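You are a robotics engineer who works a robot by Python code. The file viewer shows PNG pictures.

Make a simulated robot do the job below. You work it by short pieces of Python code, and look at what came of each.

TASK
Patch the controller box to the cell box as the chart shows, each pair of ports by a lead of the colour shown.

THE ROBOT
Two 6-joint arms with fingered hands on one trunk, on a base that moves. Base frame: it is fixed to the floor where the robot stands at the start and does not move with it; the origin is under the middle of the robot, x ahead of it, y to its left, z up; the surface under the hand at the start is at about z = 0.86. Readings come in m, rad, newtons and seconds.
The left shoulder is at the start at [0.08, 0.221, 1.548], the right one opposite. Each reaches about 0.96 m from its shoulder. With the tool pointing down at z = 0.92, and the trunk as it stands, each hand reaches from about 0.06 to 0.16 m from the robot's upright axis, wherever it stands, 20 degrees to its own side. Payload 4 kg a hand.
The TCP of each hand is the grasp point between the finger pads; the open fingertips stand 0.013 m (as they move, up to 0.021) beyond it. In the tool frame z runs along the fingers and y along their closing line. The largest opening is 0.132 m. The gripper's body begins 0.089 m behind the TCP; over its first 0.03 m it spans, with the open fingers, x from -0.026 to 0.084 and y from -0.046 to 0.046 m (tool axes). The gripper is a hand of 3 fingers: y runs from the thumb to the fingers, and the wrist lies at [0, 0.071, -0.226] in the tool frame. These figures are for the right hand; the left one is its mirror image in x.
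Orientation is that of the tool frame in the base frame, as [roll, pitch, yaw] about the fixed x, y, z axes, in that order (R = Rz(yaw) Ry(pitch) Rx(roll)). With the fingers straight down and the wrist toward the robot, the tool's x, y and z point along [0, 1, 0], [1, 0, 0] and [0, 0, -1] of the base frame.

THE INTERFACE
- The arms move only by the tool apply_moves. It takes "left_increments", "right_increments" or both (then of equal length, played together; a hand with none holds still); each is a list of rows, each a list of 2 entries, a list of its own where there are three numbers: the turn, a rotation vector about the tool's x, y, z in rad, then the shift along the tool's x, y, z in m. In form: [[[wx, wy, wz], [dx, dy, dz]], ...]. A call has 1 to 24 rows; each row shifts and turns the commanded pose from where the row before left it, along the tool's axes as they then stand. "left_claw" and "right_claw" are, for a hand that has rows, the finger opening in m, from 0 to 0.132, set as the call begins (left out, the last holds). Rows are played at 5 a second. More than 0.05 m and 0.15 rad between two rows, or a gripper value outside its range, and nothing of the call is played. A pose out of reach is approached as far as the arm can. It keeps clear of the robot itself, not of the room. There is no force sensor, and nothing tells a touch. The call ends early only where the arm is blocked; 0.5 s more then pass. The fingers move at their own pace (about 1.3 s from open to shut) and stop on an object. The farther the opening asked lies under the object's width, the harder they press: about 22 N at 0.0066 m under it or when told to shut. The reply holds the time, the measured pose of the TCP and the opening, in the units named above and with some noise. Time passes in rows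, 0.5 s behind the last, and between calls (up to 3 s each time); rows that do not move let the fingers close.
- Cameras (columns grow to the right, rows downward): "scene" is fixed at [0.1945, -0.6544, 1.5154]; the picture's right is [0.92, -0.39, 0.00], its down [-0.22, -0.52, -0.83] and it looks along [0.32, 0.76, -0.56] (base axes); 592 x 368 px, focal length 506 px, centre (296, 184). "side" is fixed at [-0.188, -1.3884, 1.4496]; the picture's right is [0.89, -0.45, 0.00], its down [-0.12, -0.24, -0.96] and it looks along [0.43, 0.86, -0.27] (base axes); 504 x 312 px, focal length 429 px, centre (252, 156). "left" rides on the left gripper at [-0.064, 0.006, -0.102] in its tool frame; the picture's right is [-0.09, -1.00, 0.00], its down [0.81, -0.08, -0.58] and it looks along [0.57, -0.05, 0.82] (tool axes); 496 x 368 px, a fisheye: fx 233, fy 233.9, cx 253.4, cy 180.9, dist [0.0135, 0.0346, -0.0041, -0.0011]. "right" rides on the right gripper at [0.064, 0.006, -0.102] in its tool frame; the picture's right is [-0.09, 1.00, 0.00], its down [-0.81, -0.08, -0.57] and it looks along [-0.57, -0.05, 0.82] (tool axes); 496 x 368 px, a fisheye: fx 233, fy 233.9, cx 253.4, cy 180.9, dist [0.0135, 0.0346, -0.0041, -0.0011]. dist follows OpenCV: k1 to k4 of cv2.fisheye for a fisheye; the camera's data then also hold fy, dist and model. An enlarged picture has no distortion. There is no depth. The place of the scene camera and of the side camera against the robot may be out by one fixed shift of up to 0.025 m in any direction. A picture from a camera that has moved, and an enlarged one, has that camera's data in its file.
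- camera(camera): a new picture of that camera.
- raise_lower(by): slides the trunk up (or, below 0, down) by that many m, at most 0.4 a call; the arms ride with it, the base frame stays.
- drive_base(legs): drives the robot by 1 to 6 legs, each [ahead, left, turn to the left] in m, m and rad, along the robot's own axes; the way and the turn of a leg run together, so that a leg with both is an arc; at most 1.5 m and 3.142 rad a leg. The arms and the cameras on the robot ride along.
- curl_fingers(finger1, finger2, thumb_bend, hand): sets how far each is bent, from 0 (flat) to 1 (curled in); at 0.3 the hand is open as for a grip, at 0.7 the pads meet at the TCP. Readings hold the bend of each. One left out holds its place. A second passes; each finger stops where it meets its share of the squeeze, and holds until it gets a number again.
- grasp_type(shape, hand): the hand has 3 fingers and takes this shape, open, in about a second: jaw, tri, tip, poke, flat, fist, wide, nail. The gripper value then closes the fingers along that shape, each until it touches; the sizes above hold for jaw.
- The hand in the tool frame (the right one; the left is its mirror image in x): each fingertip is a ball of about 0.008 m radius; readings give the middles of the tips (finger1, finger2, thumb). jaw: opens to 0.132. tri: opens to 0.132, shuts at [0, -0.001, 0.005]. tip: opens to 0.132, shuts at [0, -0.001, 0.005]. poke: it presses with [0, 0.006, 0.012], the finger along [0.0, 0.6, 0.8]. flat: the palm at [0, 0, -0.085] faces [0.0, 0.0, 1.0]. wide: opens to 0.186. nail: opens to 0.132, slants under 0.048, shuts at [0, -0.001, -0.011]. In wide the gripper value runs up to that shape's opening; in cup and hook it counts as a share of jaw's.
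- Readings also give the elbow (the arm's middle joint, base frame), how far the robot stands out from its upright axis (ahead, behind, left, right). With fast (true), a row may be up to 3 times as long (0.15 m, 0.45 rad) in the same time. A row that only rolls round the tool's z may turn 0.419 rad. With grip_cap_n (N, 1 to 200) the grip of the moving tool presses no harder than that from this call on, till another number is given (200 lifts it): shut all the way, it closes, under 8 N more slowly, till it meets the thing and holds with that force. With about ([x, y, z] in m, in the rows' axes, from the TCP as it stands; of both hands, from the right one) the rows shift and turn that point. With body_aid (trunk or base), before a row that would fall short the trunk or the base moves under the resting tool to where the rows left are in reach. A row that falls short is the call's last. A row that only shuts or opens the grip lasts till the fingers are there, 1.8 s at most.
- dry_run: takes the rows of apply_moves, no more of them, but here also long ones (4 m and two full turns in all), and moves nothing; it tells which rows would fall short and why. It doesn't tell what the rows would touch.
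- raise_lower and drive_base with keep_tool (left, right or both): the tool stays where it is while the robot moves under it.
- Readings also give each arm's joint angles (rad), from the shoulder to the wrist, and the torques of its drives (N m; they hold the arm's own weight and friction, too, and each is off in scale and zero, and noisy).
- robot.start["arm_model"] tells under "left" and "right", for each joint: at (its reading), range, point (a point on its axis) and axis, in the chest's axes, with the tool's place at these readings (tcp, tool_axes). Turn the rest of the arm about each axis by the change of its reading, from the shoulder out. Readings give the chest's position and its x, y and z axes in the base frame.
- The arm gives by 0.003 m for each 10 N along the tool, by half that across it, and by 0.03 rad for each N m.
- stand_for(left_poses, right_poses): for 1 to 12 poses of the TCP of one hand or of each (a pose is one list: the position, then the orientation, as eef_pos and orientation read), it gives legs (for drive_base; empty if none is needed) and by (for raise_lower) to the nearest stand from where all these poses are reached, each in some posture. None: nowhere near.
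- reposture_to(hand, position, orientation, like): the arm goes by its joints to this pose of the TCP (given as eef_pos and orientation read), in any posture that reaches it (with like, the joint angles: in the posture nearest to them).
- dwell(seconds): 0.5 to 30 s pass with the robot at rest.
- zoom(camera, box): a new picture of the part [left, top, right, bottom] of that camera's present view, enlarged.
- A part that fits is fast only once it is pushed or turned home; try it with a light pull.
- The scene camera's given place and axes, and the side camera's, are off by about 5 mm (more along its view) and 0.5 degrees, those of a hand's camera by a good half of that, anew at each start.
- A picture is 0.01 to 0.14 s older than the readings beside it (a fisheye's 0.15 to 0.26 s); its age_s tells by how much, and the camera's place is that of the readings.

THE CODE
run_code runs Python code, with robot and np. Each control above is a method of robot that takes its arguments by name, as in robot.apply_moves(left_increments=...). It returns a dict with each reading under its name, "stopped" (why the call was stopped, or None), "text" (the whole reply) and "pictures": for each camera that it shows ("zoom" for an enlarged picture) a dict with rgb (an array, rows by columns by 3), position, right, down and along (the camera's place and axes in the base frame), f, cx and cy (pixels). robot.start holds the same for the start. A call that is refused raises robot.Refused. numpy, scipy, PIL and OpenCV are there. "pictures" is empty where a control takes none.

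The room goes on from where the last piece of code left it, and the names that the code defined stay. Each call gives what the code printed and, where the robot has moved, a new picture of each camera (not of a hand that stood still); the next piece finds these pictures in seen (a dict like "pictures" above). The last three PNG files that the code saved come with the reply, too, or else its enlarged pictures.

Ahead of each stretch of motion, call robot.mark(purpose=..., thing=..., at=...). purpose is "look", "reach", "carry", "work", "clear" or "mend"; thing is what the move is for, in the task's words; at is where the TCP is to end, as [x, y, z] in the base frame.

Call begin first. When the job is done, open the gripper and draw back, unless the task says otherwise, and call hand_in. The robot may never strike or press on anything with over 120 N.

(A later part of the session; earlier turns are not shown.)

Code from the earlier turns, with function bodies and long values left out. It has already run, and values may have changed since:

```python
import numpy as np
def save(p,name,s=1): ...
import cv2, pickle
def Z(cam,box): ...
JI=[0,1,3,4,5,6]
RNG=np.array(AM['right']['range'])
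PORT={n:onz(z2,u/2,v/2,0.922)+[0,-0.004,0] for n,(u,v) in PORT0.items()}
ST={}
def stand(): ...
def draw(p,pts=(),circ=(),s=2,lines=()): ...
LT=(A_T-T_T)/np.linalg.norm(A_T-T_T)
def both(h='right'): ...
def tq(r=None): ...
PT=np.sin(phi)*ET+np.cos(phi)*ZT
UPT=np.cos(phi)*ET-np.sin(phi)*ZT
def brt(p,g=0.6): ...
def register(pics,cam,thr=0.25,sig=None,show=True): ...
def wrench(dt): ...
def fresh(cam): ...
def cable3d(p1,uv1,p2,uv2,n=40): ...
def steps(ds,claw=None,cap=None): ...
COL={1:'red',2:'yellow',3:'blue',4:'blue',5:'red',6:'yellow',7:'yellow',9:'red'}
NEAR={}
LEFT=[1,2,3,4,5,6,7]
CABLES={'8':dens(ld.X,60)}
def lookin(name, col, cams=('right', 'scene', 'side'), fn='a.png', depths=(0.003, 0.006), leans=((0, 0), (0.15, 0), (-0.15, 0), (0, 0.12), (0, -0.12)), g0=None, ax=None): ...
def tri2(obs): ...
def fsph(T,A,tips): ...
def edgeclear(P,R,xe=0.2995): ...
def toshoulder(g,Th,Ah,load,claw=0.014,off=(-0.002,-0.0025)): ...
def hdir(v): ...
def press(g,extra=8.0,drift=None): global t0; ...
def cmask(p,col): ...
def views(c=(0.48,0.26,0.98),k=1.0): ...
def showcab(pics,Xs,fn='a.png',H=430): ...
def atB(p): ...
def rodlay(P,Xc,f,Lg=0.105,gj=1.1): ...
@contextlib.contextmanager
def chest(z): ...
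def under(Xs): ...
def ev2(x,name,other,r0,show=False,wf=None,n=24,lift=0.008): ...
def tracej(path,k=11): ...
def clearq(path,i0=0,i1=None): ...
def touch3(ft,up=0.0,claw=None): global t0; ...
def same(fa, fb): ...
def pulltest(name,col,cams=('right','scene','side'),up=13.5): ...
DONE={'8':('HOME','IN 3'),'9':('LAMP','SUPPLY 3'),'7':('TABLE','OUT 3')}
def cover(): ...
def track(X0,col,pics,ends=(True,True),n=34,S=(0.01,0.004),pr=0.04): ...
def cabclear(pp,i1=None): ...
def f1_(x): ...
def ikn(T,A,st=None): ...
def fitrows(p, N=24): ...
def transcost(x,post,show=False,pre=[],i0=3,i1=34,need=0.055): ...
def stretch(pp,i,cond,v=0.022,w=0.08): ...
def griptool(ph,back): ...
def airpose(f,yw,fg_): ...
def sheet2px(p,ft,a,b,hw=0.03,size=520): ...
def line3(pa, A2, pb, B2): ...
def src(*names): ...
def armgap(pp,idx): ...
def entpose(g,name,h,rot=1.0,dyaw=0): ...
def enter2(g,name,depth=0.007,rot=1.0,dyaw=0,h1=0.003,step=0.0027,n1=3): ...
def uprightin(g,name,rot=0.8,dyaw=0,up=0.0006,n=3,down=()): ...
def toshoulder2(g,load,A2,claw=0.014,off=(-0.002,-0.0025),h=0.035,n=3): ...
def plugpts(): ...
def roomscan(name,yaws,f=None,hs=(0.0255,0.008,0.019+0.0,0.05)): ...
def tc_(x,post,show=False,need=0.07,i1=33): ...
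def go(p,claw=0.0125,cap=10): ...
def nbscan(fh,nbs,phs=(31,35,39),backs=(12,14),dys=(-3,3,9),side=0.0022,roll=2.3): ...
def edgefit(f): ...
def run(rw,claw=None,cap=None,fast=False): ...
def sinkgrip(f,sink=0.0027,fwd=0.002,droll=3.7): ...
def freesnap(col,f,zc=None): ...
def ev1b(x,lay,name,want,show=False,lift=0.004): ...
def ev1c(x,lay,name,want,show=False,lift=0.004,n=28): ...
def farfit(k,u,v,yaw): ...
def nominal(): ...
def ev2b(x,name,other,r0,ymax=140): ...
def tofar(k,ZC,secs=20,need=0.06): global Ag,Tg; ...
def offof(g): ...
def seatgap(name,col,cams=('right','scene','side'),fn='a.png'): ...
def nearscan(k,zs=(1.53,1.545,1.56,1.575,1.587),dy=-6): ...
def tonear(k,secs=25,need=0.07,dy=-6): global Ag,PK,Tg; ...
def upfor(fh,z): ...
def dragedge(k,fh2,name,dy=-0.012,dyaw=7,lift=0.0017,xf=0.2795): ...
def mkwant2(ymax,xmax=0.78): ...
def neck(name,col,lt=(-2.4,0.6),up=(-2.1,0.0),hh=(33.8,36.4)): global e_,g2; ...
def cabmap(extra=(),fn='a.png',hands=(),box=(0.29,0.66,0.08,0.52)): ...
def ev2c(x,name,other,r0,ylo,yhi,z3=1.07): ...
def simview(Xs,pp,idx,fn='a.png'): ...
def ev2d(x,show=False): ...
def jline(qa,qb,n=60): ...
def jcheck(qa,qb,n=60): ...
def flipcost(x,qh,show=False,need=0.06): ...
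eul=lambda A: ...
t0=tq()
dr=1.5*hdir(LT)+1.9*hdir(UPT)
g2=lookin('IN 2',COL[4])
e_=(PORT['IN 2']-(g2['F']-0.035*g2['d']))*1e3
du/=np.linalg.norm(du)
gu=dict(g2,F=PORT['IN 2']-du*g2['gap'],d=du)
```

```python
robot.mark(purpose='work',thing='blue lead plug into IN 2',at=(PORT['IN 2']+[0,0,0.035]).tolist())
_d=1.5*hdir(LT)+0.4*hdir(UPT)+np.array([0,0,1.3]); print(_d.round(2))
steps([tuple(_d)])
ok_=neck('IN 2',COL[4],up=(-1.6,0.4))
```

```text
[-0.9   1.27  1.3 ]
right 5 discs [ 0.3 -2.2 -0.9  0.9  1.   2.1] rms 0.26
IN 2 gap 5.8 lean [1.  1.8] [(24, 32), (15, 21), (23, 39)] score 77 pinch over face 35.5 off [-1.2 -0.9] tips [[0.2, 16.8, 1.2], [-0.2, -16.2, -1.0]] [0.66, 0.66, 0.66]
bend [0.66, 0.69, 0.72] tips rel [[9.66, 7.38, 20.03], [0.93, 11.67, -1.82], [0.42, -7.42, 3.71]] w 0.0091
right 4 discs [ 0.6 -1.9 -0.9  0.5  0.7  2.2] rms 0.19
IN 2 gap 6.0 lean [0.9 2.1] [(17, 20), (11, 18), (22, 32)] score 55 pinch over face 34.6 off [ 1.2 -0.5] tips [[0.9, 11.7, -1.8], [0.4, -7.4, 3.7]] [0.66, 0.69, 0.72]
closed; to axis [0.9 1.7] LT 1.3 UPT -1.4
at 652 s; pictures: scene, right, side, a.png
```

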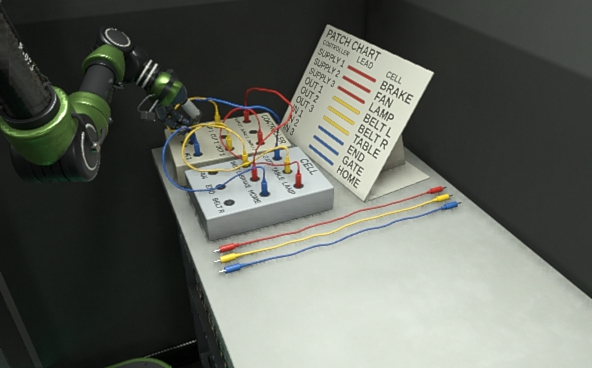

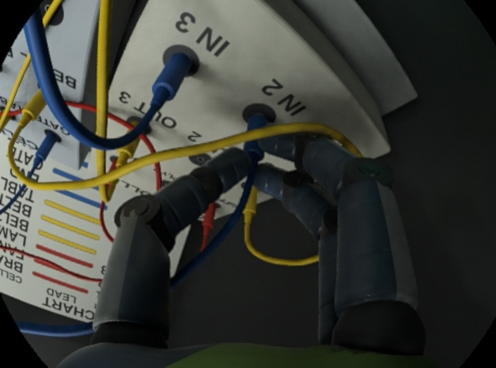

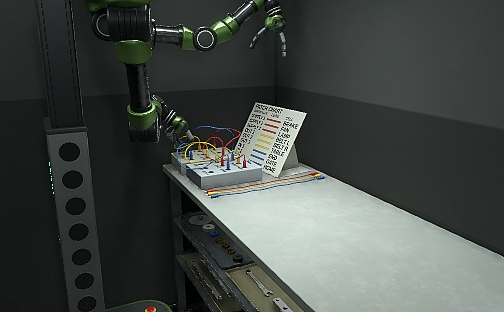

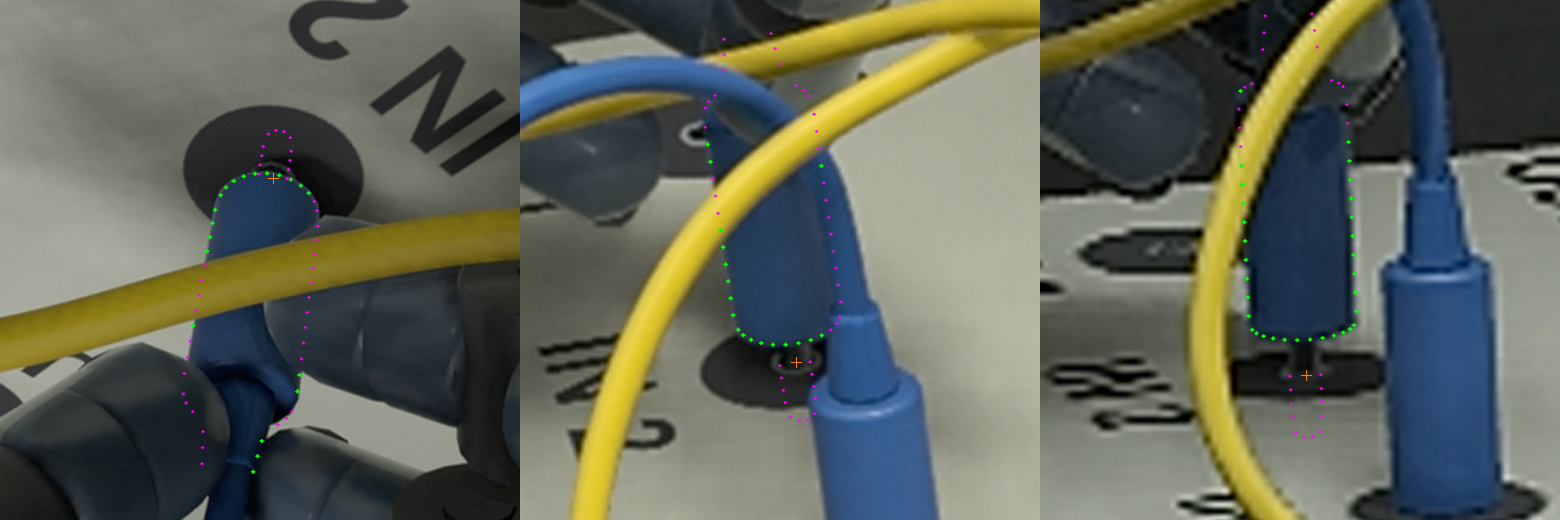

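```python
press(g2,extra=8)
sg=seatgap('IN 2',COL[4])
```

```text
drift [-0.2  1.3  0. ] force [0.6 0.4 7.8] [0.66, 0.7, 0.7] [[0.4, 9.8, -2.2], [1.1, -8.4, 1.6]]
right 5 discs [-1.2 -2.1 -0.9  2.2  1.4  2. ] rms 0.25
IN 2 gap 0.1 lean [-0.3  1. ] [(17, 20), (15, 18), (25, 36)]
at 654 s; pictures: scene, right, side, a.png
```

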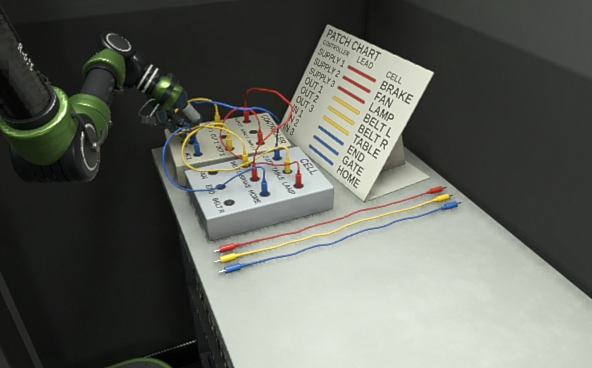

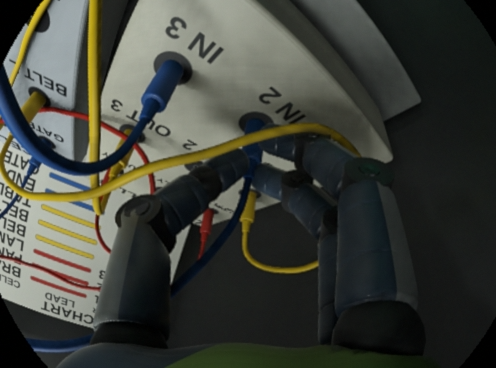

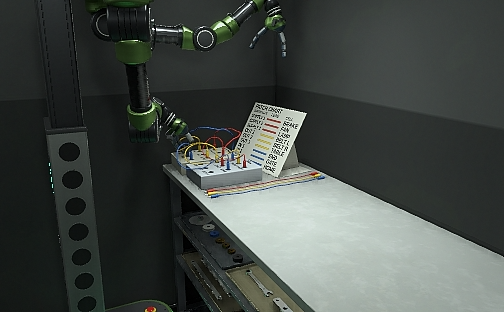

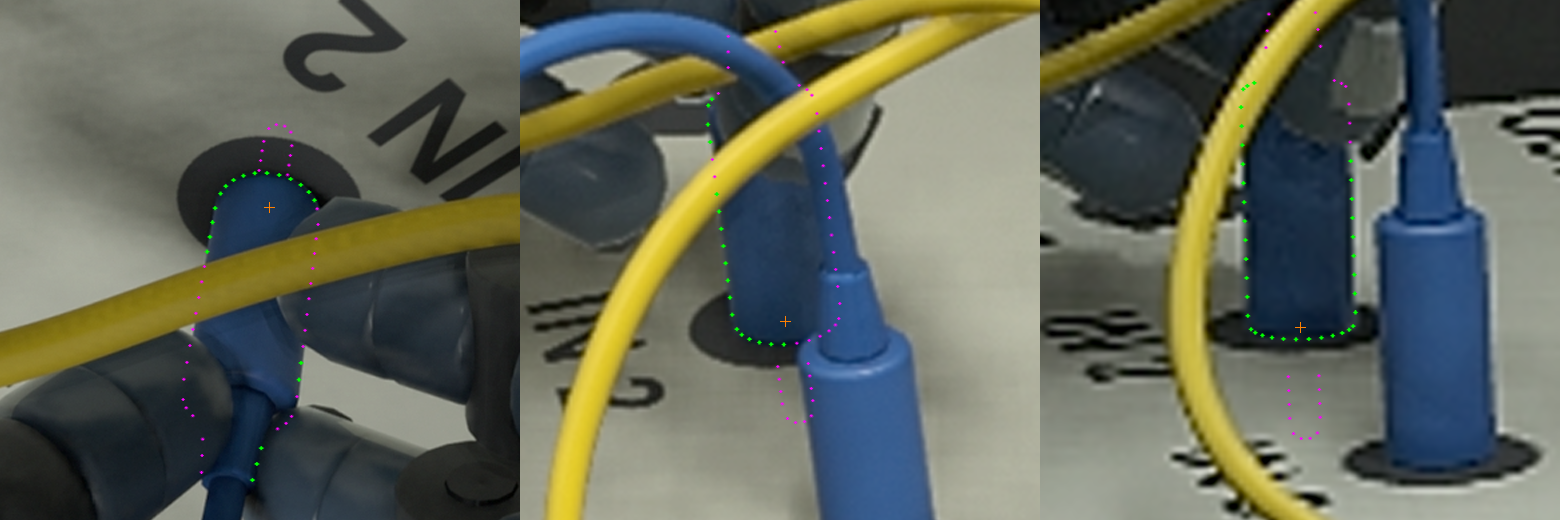

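```python
sg=pulltest('IN 2',COL[4])
```

```text
pull [ 1.3  0.2 -2.2] [0.66, 0.69, 0.72] [[-0.5, 11.1, -1.1], [-0.5, -8.7, 2.9]]
right 4 discs [-0.5 -3.1  0.2  0.4  1.4  1.3] rms 0.26
IN 2 gap -0.1 lean [0.3 0.3] [(26, 30), (16, 22), (24, 40)]
at 655 s; pictures: scene, right, side, a.png
```

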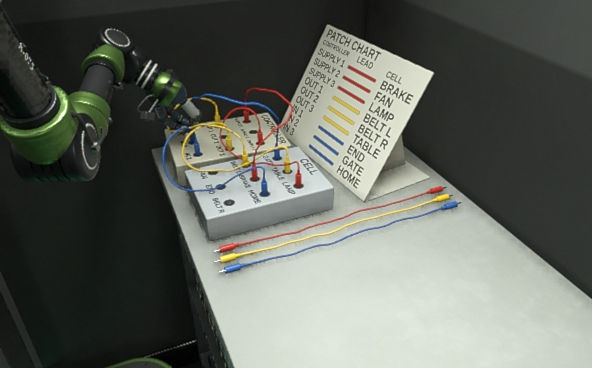

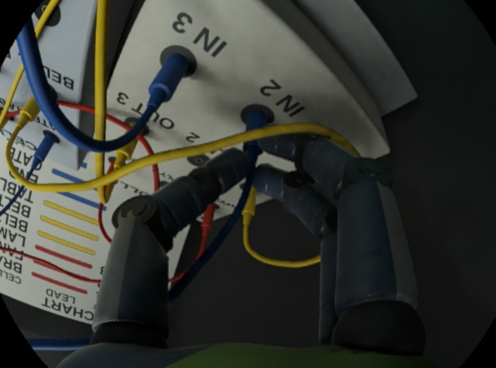

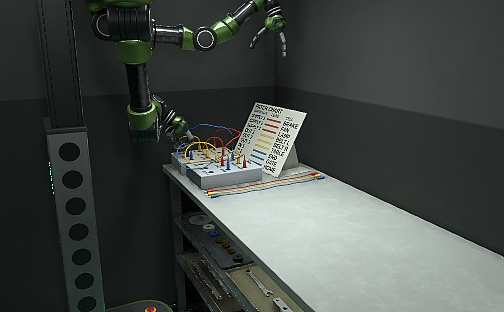

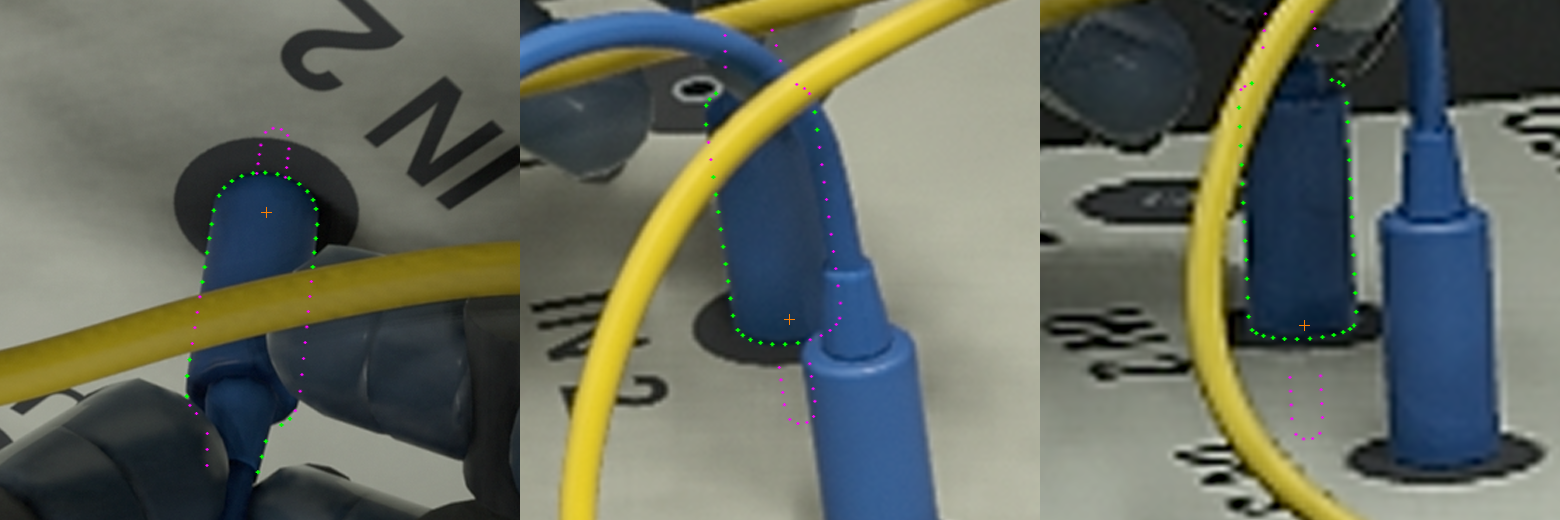

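```python
T,A=both(); print(T.round(4)); print(A.round(2)); print('PT',PT.round(2),'LT',LT.round(2),'UPT',UPT.round(2)); print(np.round(ST['right_fingertips'],4))
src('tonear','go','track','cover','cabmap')
```

```text
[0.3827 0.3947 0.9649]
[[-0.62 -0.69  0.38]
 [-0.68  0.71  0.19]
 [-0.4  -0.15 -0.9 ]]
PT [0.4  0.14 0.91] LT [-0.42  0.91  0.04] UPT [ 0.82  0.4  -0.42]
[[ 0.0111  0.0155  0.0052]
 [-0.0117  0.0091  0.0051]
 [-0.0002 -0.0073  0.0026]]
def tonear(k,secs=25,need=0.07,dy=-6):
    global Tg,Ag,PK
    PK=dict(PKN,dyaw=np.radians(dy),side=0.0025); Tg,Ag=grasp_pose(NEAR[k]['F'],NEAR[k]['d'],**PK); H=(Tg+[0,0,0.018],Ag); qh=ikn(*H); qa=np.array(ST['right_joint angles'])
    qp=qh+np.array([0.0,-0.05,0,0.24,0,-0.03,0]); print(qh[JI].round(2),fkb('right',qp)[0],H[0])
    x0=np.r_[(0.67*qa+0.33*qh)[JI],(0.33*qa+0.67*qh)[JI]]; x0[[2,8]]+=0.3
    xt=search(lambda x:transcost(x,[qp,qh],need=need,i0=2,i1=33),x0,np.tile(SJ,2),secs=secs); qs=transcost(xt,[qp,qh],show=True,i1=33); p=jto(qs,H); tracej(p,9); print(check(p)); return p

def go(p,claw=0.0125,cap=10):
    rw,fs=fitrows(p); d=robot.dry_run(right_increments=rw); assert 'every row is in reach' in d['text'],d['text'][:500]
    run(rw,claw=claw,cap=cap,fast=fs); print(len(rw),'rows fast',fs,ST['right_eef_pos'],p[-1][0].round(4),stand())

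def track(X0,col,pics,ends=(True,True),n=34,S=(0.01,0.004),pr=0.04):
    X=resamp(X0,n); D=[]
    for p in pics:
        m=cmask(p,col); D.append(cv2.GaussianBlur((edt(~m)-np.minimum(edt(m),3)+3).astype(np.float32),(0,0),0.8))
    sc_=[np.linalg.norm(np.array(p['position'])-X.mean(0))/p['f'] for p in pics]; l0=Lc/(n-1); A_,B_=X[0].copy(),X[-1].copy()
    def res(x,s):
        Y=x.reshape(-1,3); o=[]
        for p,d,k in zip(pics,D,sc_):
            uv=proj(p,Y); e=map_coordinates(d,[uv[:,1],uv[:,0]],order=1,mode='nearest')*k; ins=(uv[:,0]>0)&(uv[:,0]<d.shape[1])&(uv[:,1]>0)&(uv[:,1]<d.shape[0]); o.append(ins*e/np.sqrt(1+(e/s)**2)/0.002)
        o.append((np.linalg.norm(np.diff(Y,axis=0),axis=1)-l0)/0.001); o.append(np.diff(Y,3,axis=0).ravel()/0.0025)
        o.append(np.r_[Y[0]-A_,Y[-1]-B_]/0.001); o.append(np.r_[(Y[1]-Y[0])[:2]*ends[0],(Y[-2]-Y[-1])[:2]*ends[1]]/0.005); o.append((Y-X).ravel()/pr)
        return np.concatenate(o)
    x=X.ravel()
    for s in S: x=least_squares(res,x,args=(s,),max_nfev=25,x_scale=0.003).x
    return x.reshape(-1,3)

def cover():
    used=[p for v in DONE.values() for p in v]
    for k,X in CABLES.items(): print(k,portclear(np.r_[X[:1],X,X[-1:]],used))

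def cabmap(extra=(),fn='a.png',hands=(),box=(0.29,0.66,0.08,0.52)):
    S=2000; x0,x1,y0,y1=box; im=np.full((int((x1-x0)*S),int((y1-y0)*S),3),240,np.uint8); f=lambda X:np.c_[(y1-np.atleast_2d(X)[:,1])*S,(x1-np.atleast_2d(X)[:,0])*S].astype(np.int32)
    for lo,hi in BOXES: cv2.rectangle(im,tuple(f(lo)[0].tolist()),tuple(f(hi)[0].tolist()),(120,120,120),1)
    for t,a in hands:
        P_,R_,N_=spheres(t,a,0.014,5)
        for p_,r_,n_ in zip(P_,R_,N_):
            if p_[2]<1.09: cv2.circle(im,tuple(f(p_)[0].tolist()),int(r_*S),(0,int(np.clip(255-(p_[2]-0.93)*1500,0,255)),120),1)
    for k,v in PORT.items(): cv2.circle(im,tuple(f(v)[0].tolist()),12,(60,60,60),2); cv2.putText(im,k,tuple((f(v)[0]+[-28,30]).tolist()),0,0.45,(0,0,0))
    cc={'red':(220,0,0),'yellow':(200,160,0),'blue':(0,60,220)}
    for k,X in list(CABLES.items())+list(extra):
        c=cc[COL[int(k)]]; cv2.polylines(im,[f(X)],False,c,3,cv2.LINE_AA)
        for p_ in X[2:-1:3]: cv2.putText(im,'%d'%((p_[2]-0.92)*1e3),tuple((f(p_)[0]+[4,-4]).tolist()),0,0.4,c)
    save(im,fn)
at 655 s; pictures: none, as the robot has not moved
```

```python
T,A=both(); robot.mark(purpose='clear',thing='blue lead plug in IN 2',at=(T-A[:,2]*0.065+[0,0,0.01]).tolist())
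run([[[0,0,0],[0,0,0]],[[0,0,0],[0,0,-0.006]],[[0,0,0],[0,0,-0.012]],[[0,0,0],[0,0,-0.02]],[[0,0,0],(np.array([0,0,-0.027])+A.T@[0,0,0.01]).tolist()]],claw=0.016,cap=9)
DONE['4']=('GATE','IN 2'); LEFT.remove(4)
sg=seatgap('IN 2',COL[4],cams=('scene','side'),fn=None)
_z=[Z('scene',[140,70,340,240]),Z('side',[160,110,280,200])]
```

```text
IN 2 gap 0.1 lean [0.5 1.1] [(19, 25), (24, 39)]
at 658 s; pictures: scene, right, side, 2890_zoom.png, 2892_zoom.png, 2893_zoom.png
```

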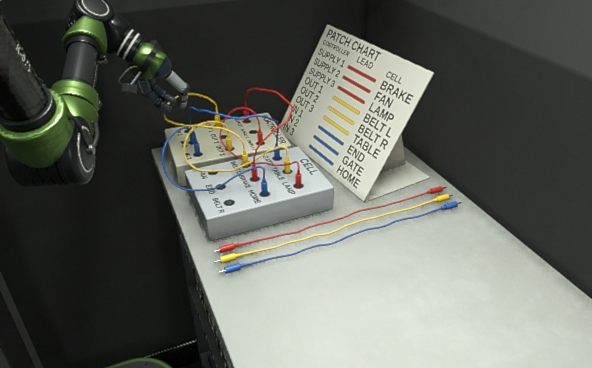

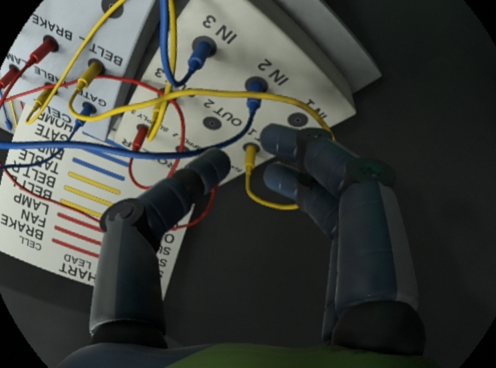

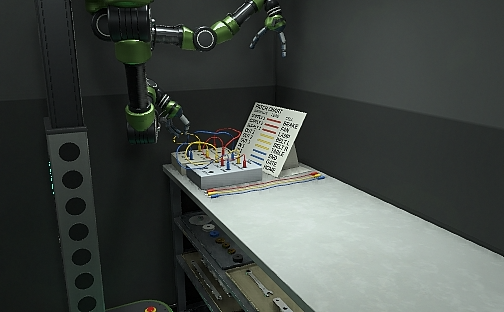

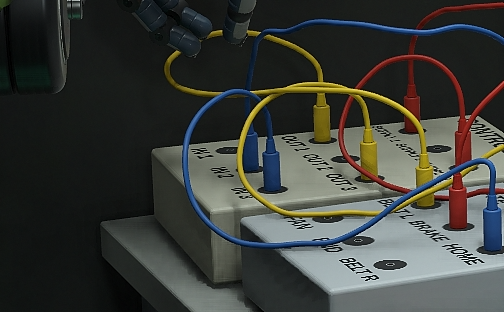

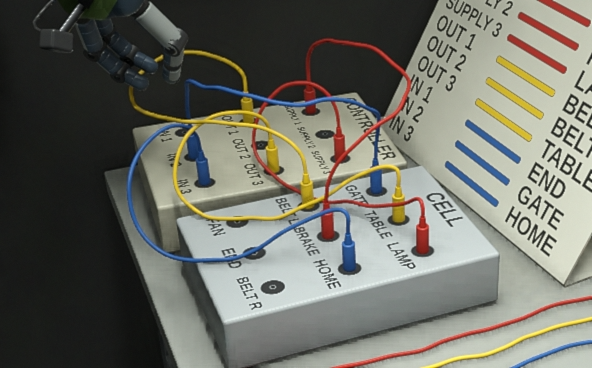

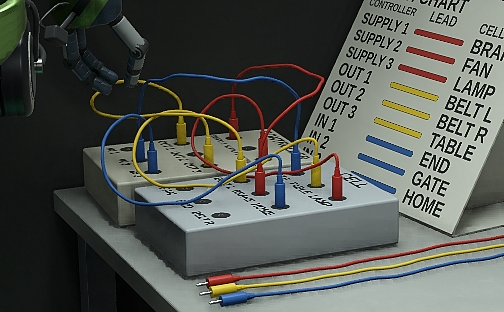

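```python
pv=views((0.46,0.30,0.97),1.0)
_p=fresh('right'); _z=[Z('right',[0,0,368,368])]; (ph_,),_=register(_z,'right'); pv.append(ph_)
for i_,p_ in enumerate(pv): print(p_['rgb'].shape)
_ims=[draw(brt(p_,0.8),lines=list(CABLES.values())) for p_ in pv]
save(np.hstack([cv2.resize(i,(int(i.shape[1]*600/i.shape[0]),600)) for i in (_ims[0],_ims[2])]),'a.png')
save(np.hstack([cv2.resize(i,(int(i.shape[1]*800/i.shape[0]),800)) for i in (_ims[1],_ims[3])]),'b.png')
```

```text
right 5 discs [-0.1 -2.3 -0.1  0.5 -0.2  1.1] rms 0.07
(368, 592, 3)
(496, 496, 3)
(312, 504, 3)
(496, 496, 3)
at 658 s; pictures: a.png, b.png
```

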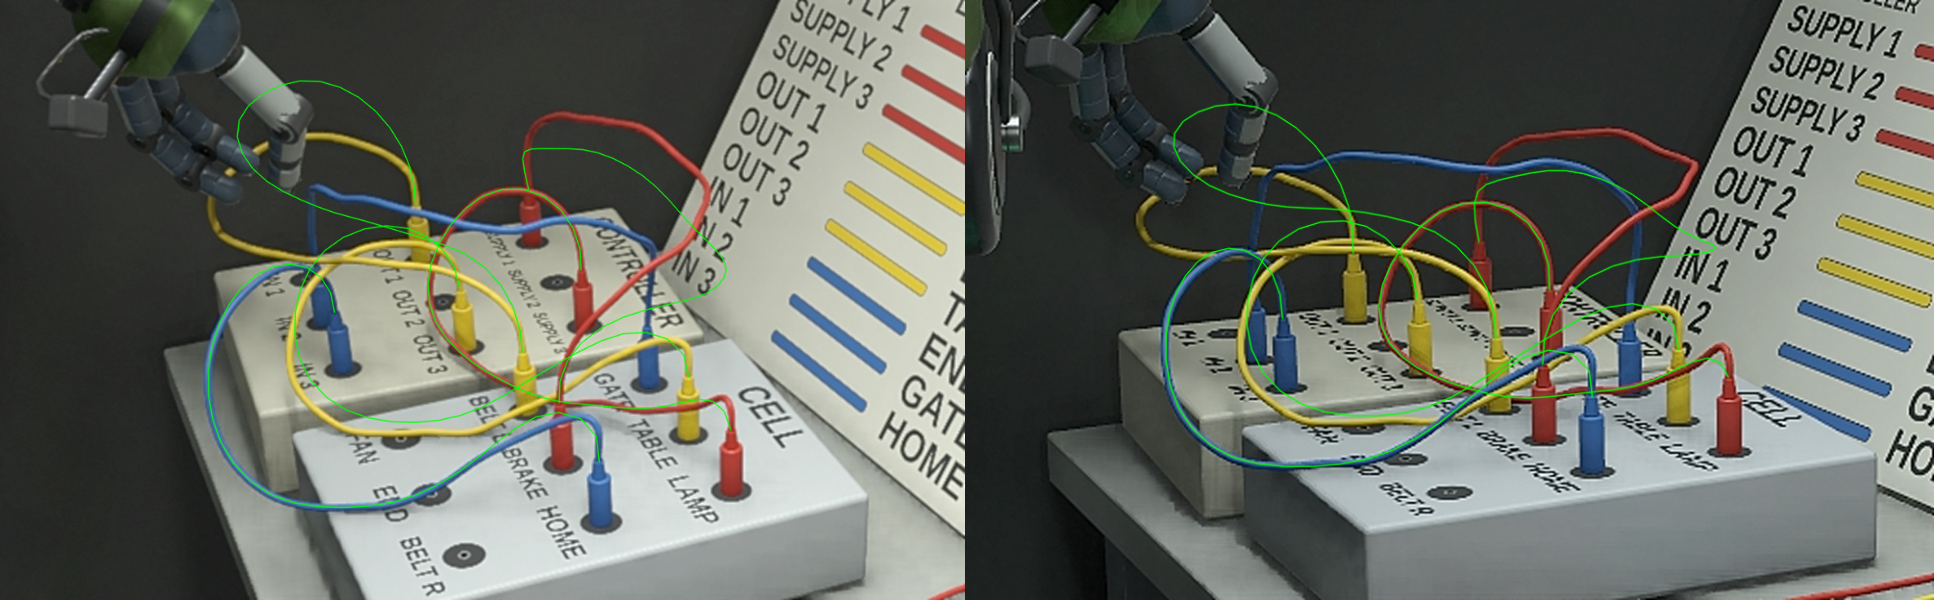

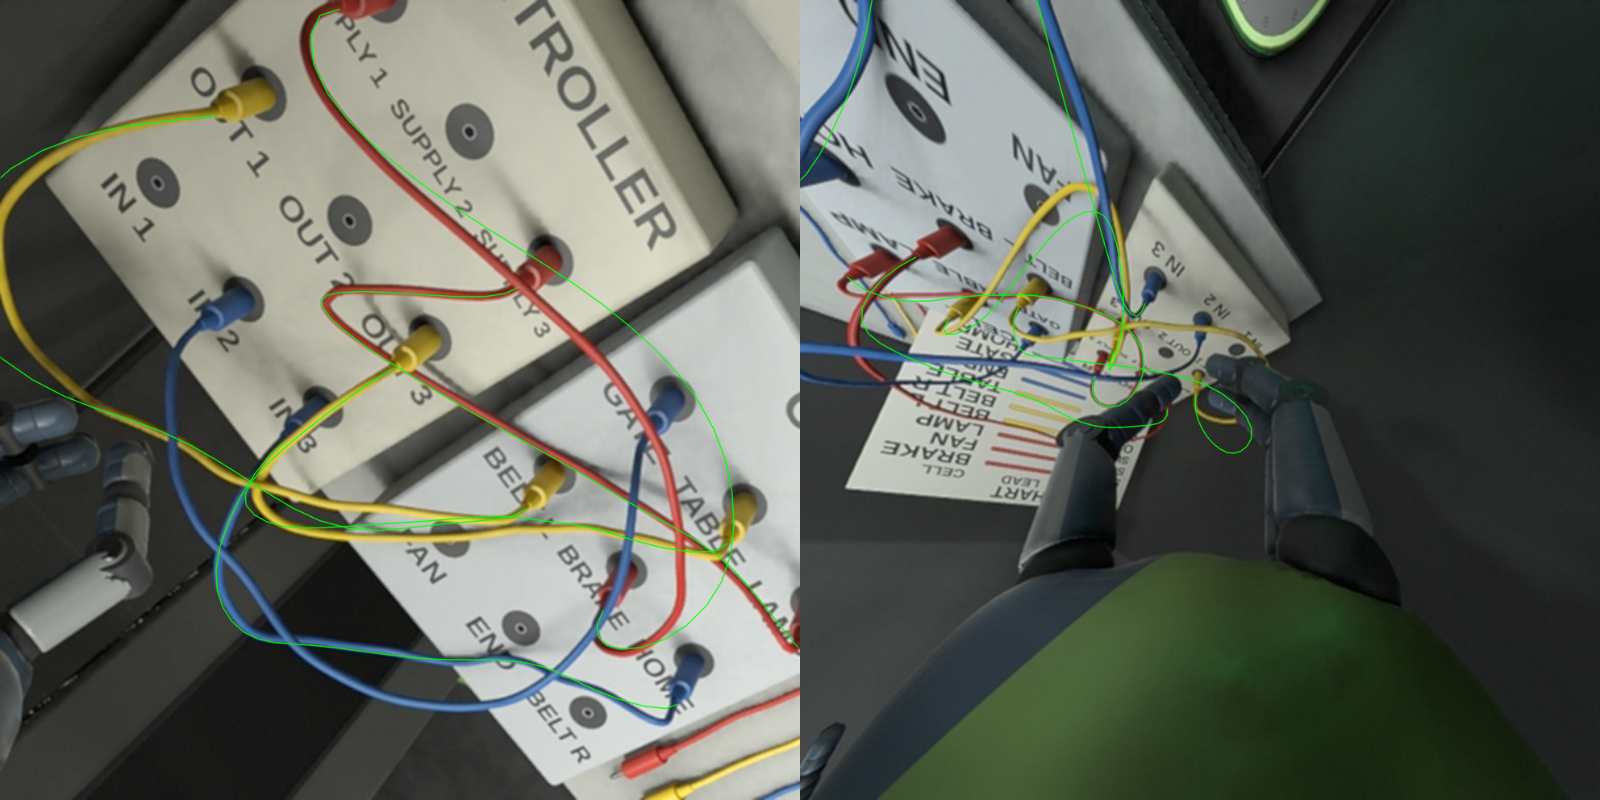

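```python
_ks,_kl=368/600,496/800
def c3(uvl,uvs): return cable3d(pv[1],np.array(uvl)*_kl,pv[0],np.array(uvs)*_ks)
def withends(X,k):
    a,b=DONE[k]; X=X.copy(); X[0]=PORT[a]+[0,0,0.04]; X[-1]=PORT[b]+[0,0,0.04]; return X
print({k:(X[0]-PORT[DONE[k][0]]).round(4).tolist() for k,X in CABLES.items()})
X4=c3([(645,430),(635,480),(630,540),(600,630),(540,690),(460,708),(370,690),(280,630),(220,560),(178,480),(172,380),(185,335),(205,320)],[(650,315),(652,255),(620,225),(560,222),(500,230),(420,215),(350,198),(315,188),(312,230),(316,265)])
X5=c3([(605,600),(598,635),(630,652),(675,620),(680,540),(655,430),(590,340),(500,255),(400,170),(320,90),(305,40),(340,8)],[(562,405),(570,350),(620,290),(690,240),(708,195),(680,150),(620,120),(560,115),(530,140),(528,185)])
X6=c3([(530,505),(500,520),(400,515),(300,497),(200,455),(90,395),(20,320),(2,230),(60,155),(140,122),(215,110)],[(522,345),(510,315),(460,275),(380,260),(290,258),(230,243),(210,210),(240,160),(330,135),(400,160),(417,200)])
NEW={}
for k,X0 in (('4',X4),('5',X5),('6',X6),('7',CABLES['7']),('8',CABLES['8']),('9',CABLES['9'])):
    a,b=DONE[k]; h0=(CABLES['8'][0]-PORT['HOME'])[2]; X0=X0.copy(); X0[0]=PORT[a]+[0,0,h0]; X0[-1]=PORT[b]+[0,0,h0]
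    print(k,'len',np.linalg.norm(np.diff(X0,axis=0),axis=1).sum().round(3))
    NEW[k]=track(X0,COL[int(k)],pv[:3],S=(0.012,0.005,0.003))
_ims=[draw(brt(p_,0.8),lines=list(NEW.values())) for p_ in pv]
save(np.hstack([cv2.resize(i,(int(i.shape[1]*600/i.shape[0]),600)) for i in (_ims[0],_ims[2])]),'a.png')
save(np.hstack([cv2.resize(i,(int(i.shape[1]*800/i.shape[0]),800)) for i in (_ims[1],_ims[3])]),'b.png')
```

```text
{'8': [0.0002, -0.0011, 0.038], '9': [-0.0006, -0.0007, 0.0385], '7': [0.0003, -0.0003, 0.0377], '6': [-0.0007, 0.0006, 0.038], '5': [-0.0001, 0.0002, 0.039]}
4 len 0.44
5 len 0.45
6 len 0.453
7 len 0.434
8 len 0.433
9 len 0.428
at 658 s; pictures: a.png, b.png
```

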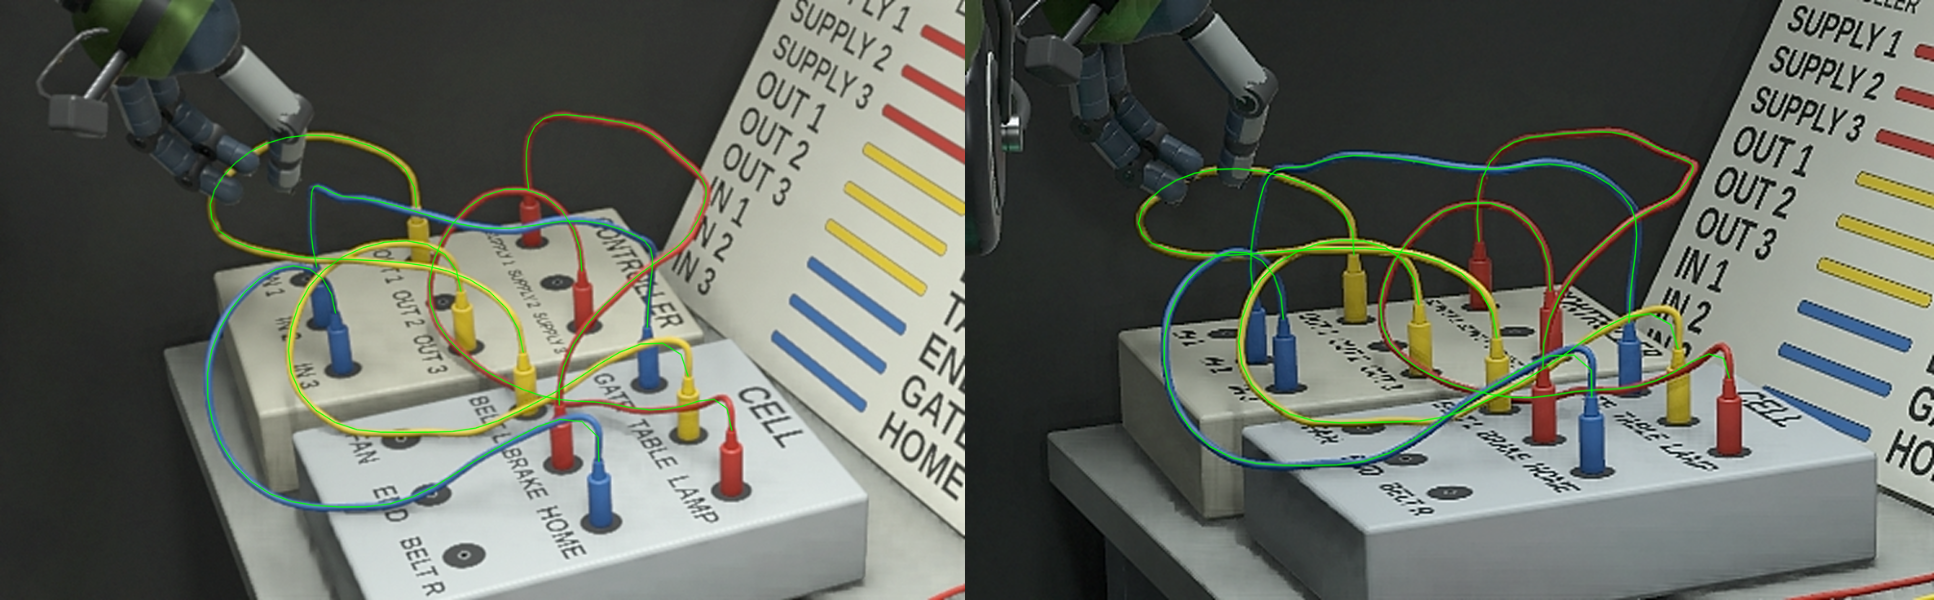

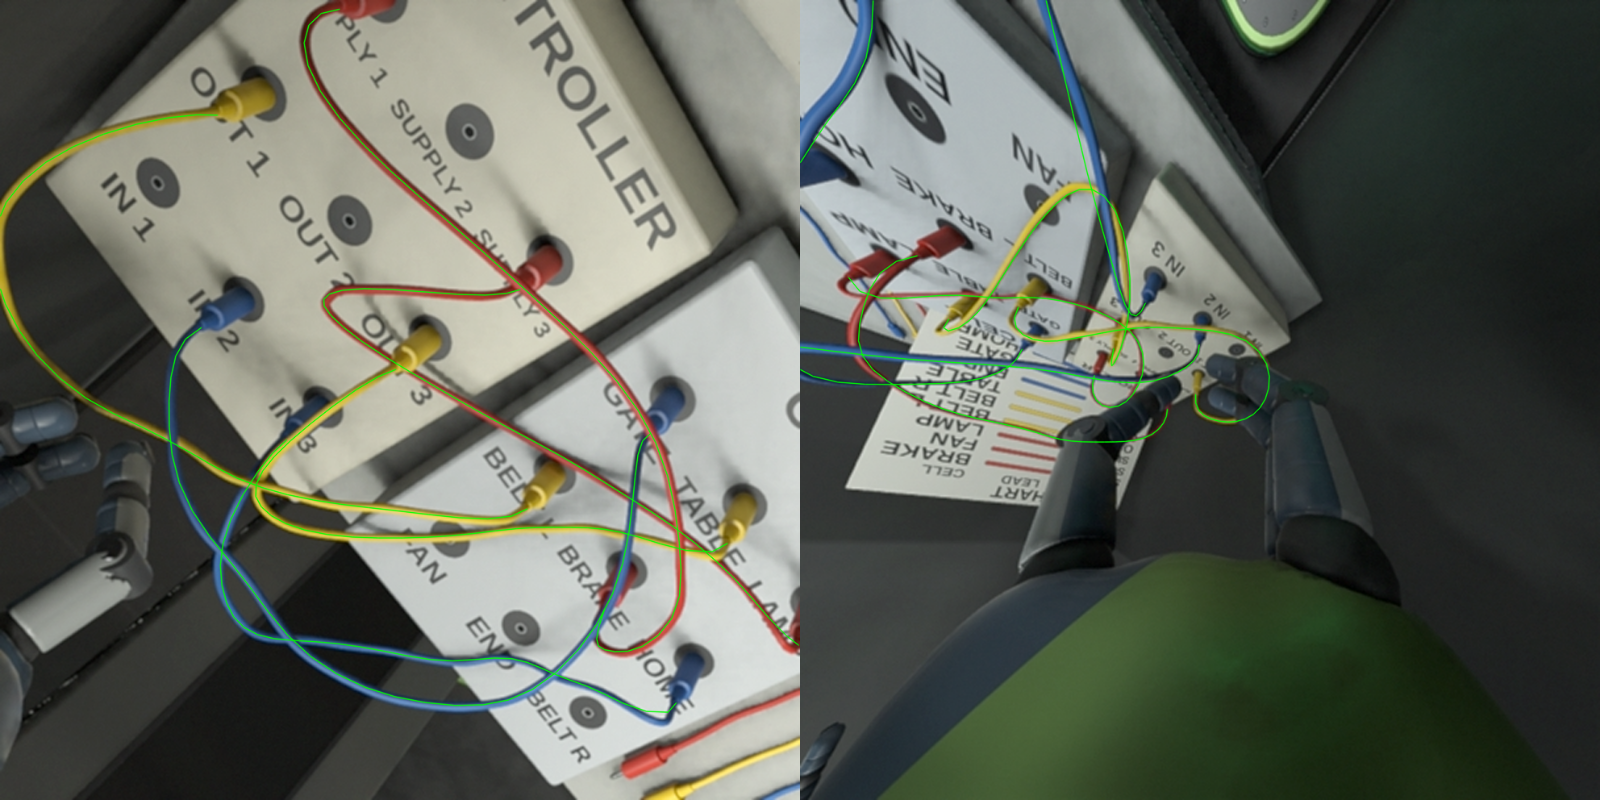

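```python
CABLES.update(NEW); cover(); cabmap()
for k,X in CABLES.items(): print(k,'top',X[:,2].max().round(3),'low',X[2:-2,2].min().round(3))
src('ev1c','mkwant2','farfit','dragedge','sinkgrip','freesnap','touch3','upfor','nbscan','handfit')
```

```text
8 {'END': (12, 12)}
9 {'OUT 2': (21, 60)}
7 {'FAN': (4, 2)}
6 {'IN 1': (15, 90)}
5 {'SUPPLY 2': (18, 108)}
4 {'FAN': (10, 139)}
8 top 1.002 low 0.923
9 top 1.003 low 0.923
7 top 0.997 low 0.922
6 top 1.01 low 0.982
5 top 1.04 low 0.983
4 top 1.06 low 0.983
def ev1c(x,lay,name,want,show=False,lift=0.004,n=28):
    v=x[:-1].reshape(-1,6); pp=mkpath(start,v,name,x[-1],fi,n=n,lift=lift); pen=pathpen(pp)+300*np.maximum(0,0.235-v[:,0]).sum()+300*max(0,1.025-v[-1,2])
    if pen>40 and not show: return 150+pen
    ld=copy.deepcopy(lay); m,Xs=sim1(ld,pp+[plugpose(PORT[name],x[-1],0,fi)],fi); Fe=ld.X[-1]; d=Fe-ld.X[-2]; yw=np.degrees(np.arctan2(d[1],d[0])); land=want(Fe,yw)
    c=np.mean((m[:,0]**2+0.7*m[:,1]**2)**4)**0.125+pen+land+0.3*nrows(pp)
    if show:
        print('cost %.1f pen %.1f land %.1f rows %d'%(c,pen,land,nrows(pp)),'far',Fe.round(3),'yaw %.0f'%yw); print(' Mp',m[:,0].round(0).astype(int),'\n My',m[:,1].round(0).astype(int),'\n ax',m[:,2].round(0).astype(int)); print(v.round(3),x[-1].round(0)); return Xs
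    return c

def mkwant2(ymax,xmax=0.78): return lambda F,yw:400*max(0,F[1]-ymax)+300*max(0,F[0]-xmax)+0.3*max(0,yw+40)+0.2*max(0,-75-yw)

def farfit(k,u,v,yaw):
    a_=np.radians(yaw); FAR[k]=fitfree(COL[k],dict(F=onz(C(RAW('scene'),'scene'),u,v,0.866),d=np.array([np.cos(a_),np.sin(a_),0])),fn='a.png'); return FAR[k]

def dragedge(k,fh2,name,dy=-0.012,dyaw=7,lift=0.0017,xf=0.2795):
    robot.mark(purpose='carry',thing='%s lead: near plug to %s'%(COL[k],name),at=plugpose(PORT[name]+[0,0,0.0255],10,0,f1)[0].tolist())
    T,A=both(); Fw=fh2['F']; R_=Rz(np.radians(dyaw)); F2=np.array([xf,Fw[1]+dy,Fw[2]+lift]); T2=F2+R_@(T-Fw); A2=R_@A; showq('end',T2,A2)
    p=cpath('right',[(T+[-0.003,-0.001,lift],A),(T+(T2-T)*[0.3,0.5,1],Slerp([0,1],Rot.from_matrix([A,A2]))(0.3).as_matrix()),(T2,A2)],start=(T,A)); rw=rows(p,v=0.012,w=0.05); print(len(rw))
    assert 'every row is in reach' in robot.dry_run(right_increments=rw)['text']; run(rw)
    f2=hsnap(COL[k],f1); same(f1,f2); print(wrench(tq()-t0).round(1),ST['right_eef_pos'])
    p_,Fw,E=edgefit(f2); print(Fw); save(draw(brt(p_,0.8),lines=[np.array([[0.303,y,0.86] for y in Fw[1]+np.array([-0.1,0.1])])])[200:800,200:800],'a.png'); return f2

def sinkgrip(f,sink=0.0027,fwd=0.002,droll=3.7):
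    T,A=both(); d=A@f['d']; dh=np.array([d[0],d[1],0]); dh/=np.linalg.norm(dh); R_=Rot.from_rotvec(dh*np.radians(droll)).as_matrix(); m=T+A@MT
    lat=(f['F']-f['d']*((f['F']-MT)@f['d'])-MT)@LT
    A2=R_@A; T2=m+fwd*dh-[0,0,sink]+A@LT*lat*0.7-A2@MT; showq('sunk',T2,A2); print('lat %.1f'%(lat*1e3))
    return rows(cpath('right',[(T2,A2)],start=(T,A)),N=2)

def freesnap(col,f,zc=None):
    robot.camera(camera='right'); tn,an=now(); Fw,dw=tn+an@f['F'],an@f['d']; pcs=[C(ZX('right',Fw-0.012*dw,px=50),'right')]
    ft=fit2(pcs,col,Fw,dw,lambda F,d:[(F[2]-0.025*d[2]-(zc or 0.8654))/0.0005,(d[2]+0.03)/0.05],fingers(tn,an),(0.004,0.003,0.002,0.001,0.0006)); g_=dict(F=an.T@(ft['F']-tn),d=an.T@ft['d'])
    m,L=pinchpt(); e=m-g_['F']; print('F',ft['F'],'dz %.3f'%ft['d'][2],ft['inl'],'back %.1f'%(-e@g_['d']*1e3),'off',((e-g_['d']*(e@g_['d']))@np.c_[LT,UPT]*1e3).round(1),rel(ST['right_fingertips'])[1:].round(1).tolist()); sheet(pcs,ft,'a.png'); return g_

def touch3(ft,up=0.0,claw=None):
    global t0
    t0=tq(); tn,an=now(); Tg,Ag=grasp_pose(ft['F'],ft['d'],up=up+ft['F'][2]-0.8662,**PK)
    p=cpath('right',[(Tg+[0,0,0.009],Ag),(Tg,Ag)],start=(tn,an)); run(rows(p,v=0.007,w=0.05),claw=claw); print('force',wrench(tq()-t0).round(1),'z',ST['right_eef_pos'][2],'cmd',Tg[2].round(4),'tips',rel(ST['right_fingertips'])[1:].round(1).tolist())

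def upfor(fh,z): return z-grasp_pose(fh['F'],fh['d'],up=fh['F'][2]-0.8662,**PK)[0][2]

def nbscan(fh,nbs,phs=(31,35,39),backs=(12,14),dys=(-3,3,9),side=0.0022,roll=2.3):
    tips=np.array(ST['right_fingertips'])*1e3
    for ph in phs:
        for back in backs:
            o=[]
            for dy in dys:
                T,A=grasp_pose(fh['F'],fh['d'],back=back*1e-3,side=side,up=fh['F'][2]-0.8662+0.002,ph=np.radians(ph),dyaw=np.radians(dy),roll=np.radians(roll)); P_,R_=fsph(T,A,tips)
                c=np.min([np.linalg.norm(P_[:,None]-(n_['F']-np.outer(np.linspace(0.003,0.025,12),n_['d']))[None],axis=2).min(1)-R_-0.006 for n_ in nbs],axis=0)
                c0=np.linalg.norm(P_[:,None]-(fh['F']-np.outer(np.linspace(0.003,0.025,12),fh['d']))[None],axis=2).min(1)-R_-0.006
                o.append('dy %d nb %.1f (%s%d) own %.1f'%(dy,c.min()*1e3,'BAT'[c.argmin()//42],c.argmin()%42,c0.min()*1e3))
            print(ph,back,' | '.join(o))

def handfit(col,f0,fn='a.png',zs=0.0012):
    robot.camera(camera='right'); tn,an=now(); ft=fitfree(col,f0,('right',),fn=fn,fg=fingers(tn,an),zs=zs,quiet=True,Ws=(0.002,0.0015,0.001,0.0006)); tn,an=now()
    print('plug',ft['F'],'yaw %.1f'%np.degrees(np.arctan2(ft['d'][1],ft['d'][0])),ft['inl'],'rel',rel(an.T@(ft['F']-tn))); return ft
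at 658 s; pictures: a.png
```

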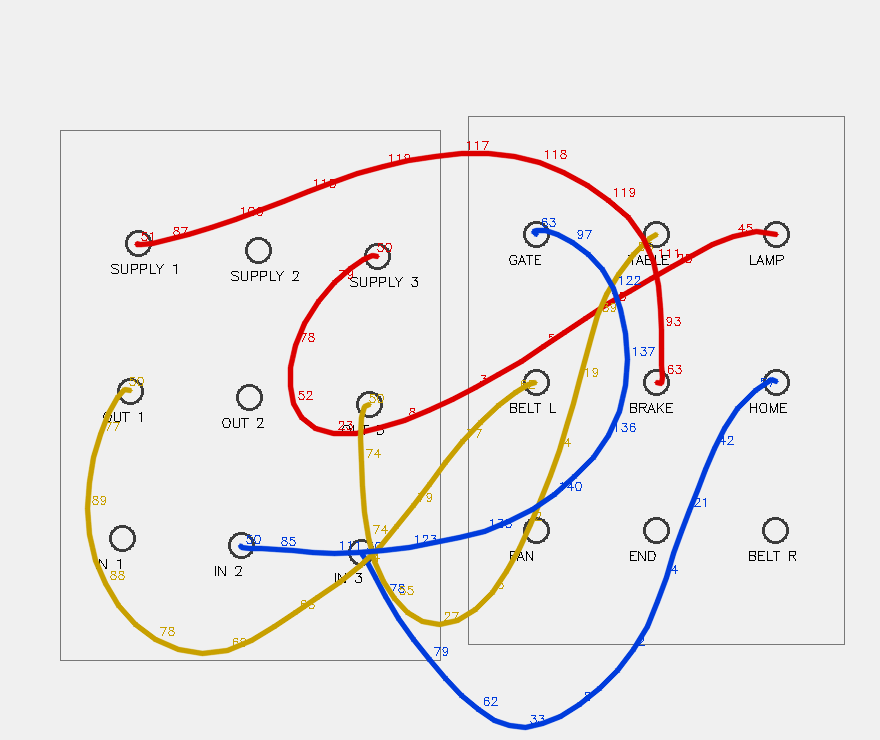

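```python
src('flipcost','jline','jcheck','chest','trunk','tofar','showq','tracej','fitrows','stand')
print(RNG.round(2)); print(np.round(ST['right_joint angles'],2), stand(), JI)
print({k:(NEAR[k]['F'].round(4),NEAR[k]['d'].round(3)) for k in LEFT})
```

```text
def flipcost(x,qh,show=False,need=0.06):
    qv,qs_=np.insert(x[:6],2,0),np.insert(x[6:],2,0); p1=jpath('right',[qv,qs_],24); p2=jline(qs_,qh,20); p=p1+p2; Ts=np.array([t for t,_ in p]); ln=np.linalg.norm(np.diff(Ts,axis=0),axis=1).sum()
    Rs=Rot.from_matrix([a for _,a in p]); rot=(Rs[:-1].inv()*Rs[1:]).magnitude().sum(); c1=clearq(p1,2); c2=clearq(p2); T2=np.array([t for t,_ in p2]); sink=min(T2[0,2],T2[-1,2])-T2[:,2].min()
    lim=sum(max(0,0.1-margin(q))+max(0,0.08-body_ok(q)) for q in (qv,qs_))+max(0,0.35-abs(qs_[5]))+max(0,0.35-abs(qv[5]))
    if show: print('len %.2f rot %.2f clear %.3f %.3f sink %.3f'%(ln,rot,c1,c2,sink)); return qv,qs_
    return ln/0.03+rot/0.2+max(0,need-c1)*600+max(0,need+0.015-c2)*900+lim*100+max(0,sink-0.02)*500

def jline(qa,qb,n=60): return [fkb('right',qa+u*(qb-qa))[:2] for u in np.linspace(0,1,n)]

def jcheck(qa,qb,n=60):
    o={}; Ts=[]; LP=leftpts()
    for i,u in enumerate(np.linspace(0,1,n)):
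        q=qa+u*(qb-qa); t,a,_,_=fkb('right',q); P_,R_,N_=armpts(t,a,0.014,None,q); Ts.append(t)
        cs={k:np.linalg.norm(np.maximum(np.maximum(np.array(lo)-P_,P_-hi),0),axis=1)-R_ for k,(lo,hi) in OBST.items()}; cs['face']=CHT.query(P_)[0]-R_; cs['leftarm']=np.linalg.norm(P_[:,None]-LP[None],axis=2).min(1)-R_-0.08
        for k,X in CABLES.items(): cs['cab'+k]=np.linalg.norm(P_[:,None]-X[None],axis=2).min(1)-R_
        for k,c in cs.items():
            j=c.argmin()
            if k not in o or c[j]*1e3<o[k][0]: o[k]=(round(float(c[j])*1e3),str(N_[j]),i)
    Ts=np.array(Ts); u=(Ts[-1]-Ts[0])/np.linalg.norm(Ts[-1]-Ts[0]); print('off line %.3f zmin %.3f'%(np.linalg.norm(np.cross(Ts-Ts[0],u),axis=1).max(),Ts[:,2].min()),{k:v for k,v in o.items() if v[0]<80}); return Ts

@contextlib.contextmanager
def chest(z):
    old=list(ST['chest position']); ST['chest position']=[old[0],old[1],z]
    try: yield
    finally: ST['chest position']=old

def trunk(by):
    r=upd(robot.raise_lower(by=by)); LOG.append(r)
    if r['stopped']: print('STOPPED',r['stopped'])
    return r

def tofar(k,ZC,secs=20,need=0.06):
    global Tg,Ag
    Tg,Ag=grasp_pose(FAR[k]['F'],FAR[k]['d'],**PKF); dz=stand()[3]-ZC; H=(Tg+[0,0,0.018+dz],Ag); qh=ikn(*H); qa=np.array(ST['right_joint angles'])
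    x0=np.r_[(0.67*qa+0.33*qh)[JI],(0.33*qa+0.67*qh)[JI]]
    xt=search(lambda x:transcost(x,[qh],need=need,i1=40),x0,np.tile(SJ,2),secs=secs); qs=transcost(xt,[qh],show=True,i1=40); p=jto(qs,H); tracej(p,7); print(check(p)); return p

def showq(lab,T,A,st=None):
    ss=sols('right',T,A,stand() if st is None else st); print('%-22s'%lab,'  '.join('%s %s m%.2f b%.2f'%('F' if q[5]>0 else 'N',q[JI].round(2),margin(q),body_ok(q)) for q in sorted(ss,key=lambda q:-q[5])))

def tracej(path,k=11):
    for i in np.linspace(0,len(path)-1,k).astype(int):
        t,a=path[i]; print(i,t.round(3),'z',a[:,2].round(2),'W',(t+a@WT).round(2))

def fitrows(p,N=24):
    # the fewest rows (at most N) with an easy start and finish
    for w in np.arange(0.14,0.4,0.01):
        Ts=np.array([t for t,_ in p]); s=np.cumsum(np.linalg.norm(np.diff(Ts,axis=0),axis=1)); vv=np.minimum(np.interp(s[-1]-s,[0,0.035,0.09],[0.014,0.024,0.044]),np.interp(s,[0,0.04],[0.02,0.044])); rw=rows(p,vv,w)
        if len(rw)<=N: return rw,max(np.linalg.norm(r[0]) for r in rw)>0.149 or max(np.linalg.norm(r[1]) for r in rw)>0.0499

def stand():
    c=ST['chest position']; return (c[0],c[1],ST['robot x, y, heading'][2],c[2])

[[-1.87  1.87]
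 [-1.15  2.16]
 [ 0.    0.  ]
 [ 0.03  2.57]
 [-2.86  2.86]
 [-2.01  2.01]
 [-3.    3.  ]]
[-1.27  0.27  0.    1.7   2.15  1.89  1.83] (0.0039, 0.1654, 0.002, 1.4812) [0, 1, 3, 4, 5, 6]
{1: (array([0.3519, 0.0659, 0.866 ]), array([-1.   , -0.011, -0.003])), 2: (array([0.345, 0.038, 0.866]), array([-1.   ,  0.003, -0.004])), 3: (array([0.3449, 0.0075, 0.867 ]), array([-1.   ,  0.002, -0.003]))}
at 658 s; pictures: none, as the robot has not moved
```

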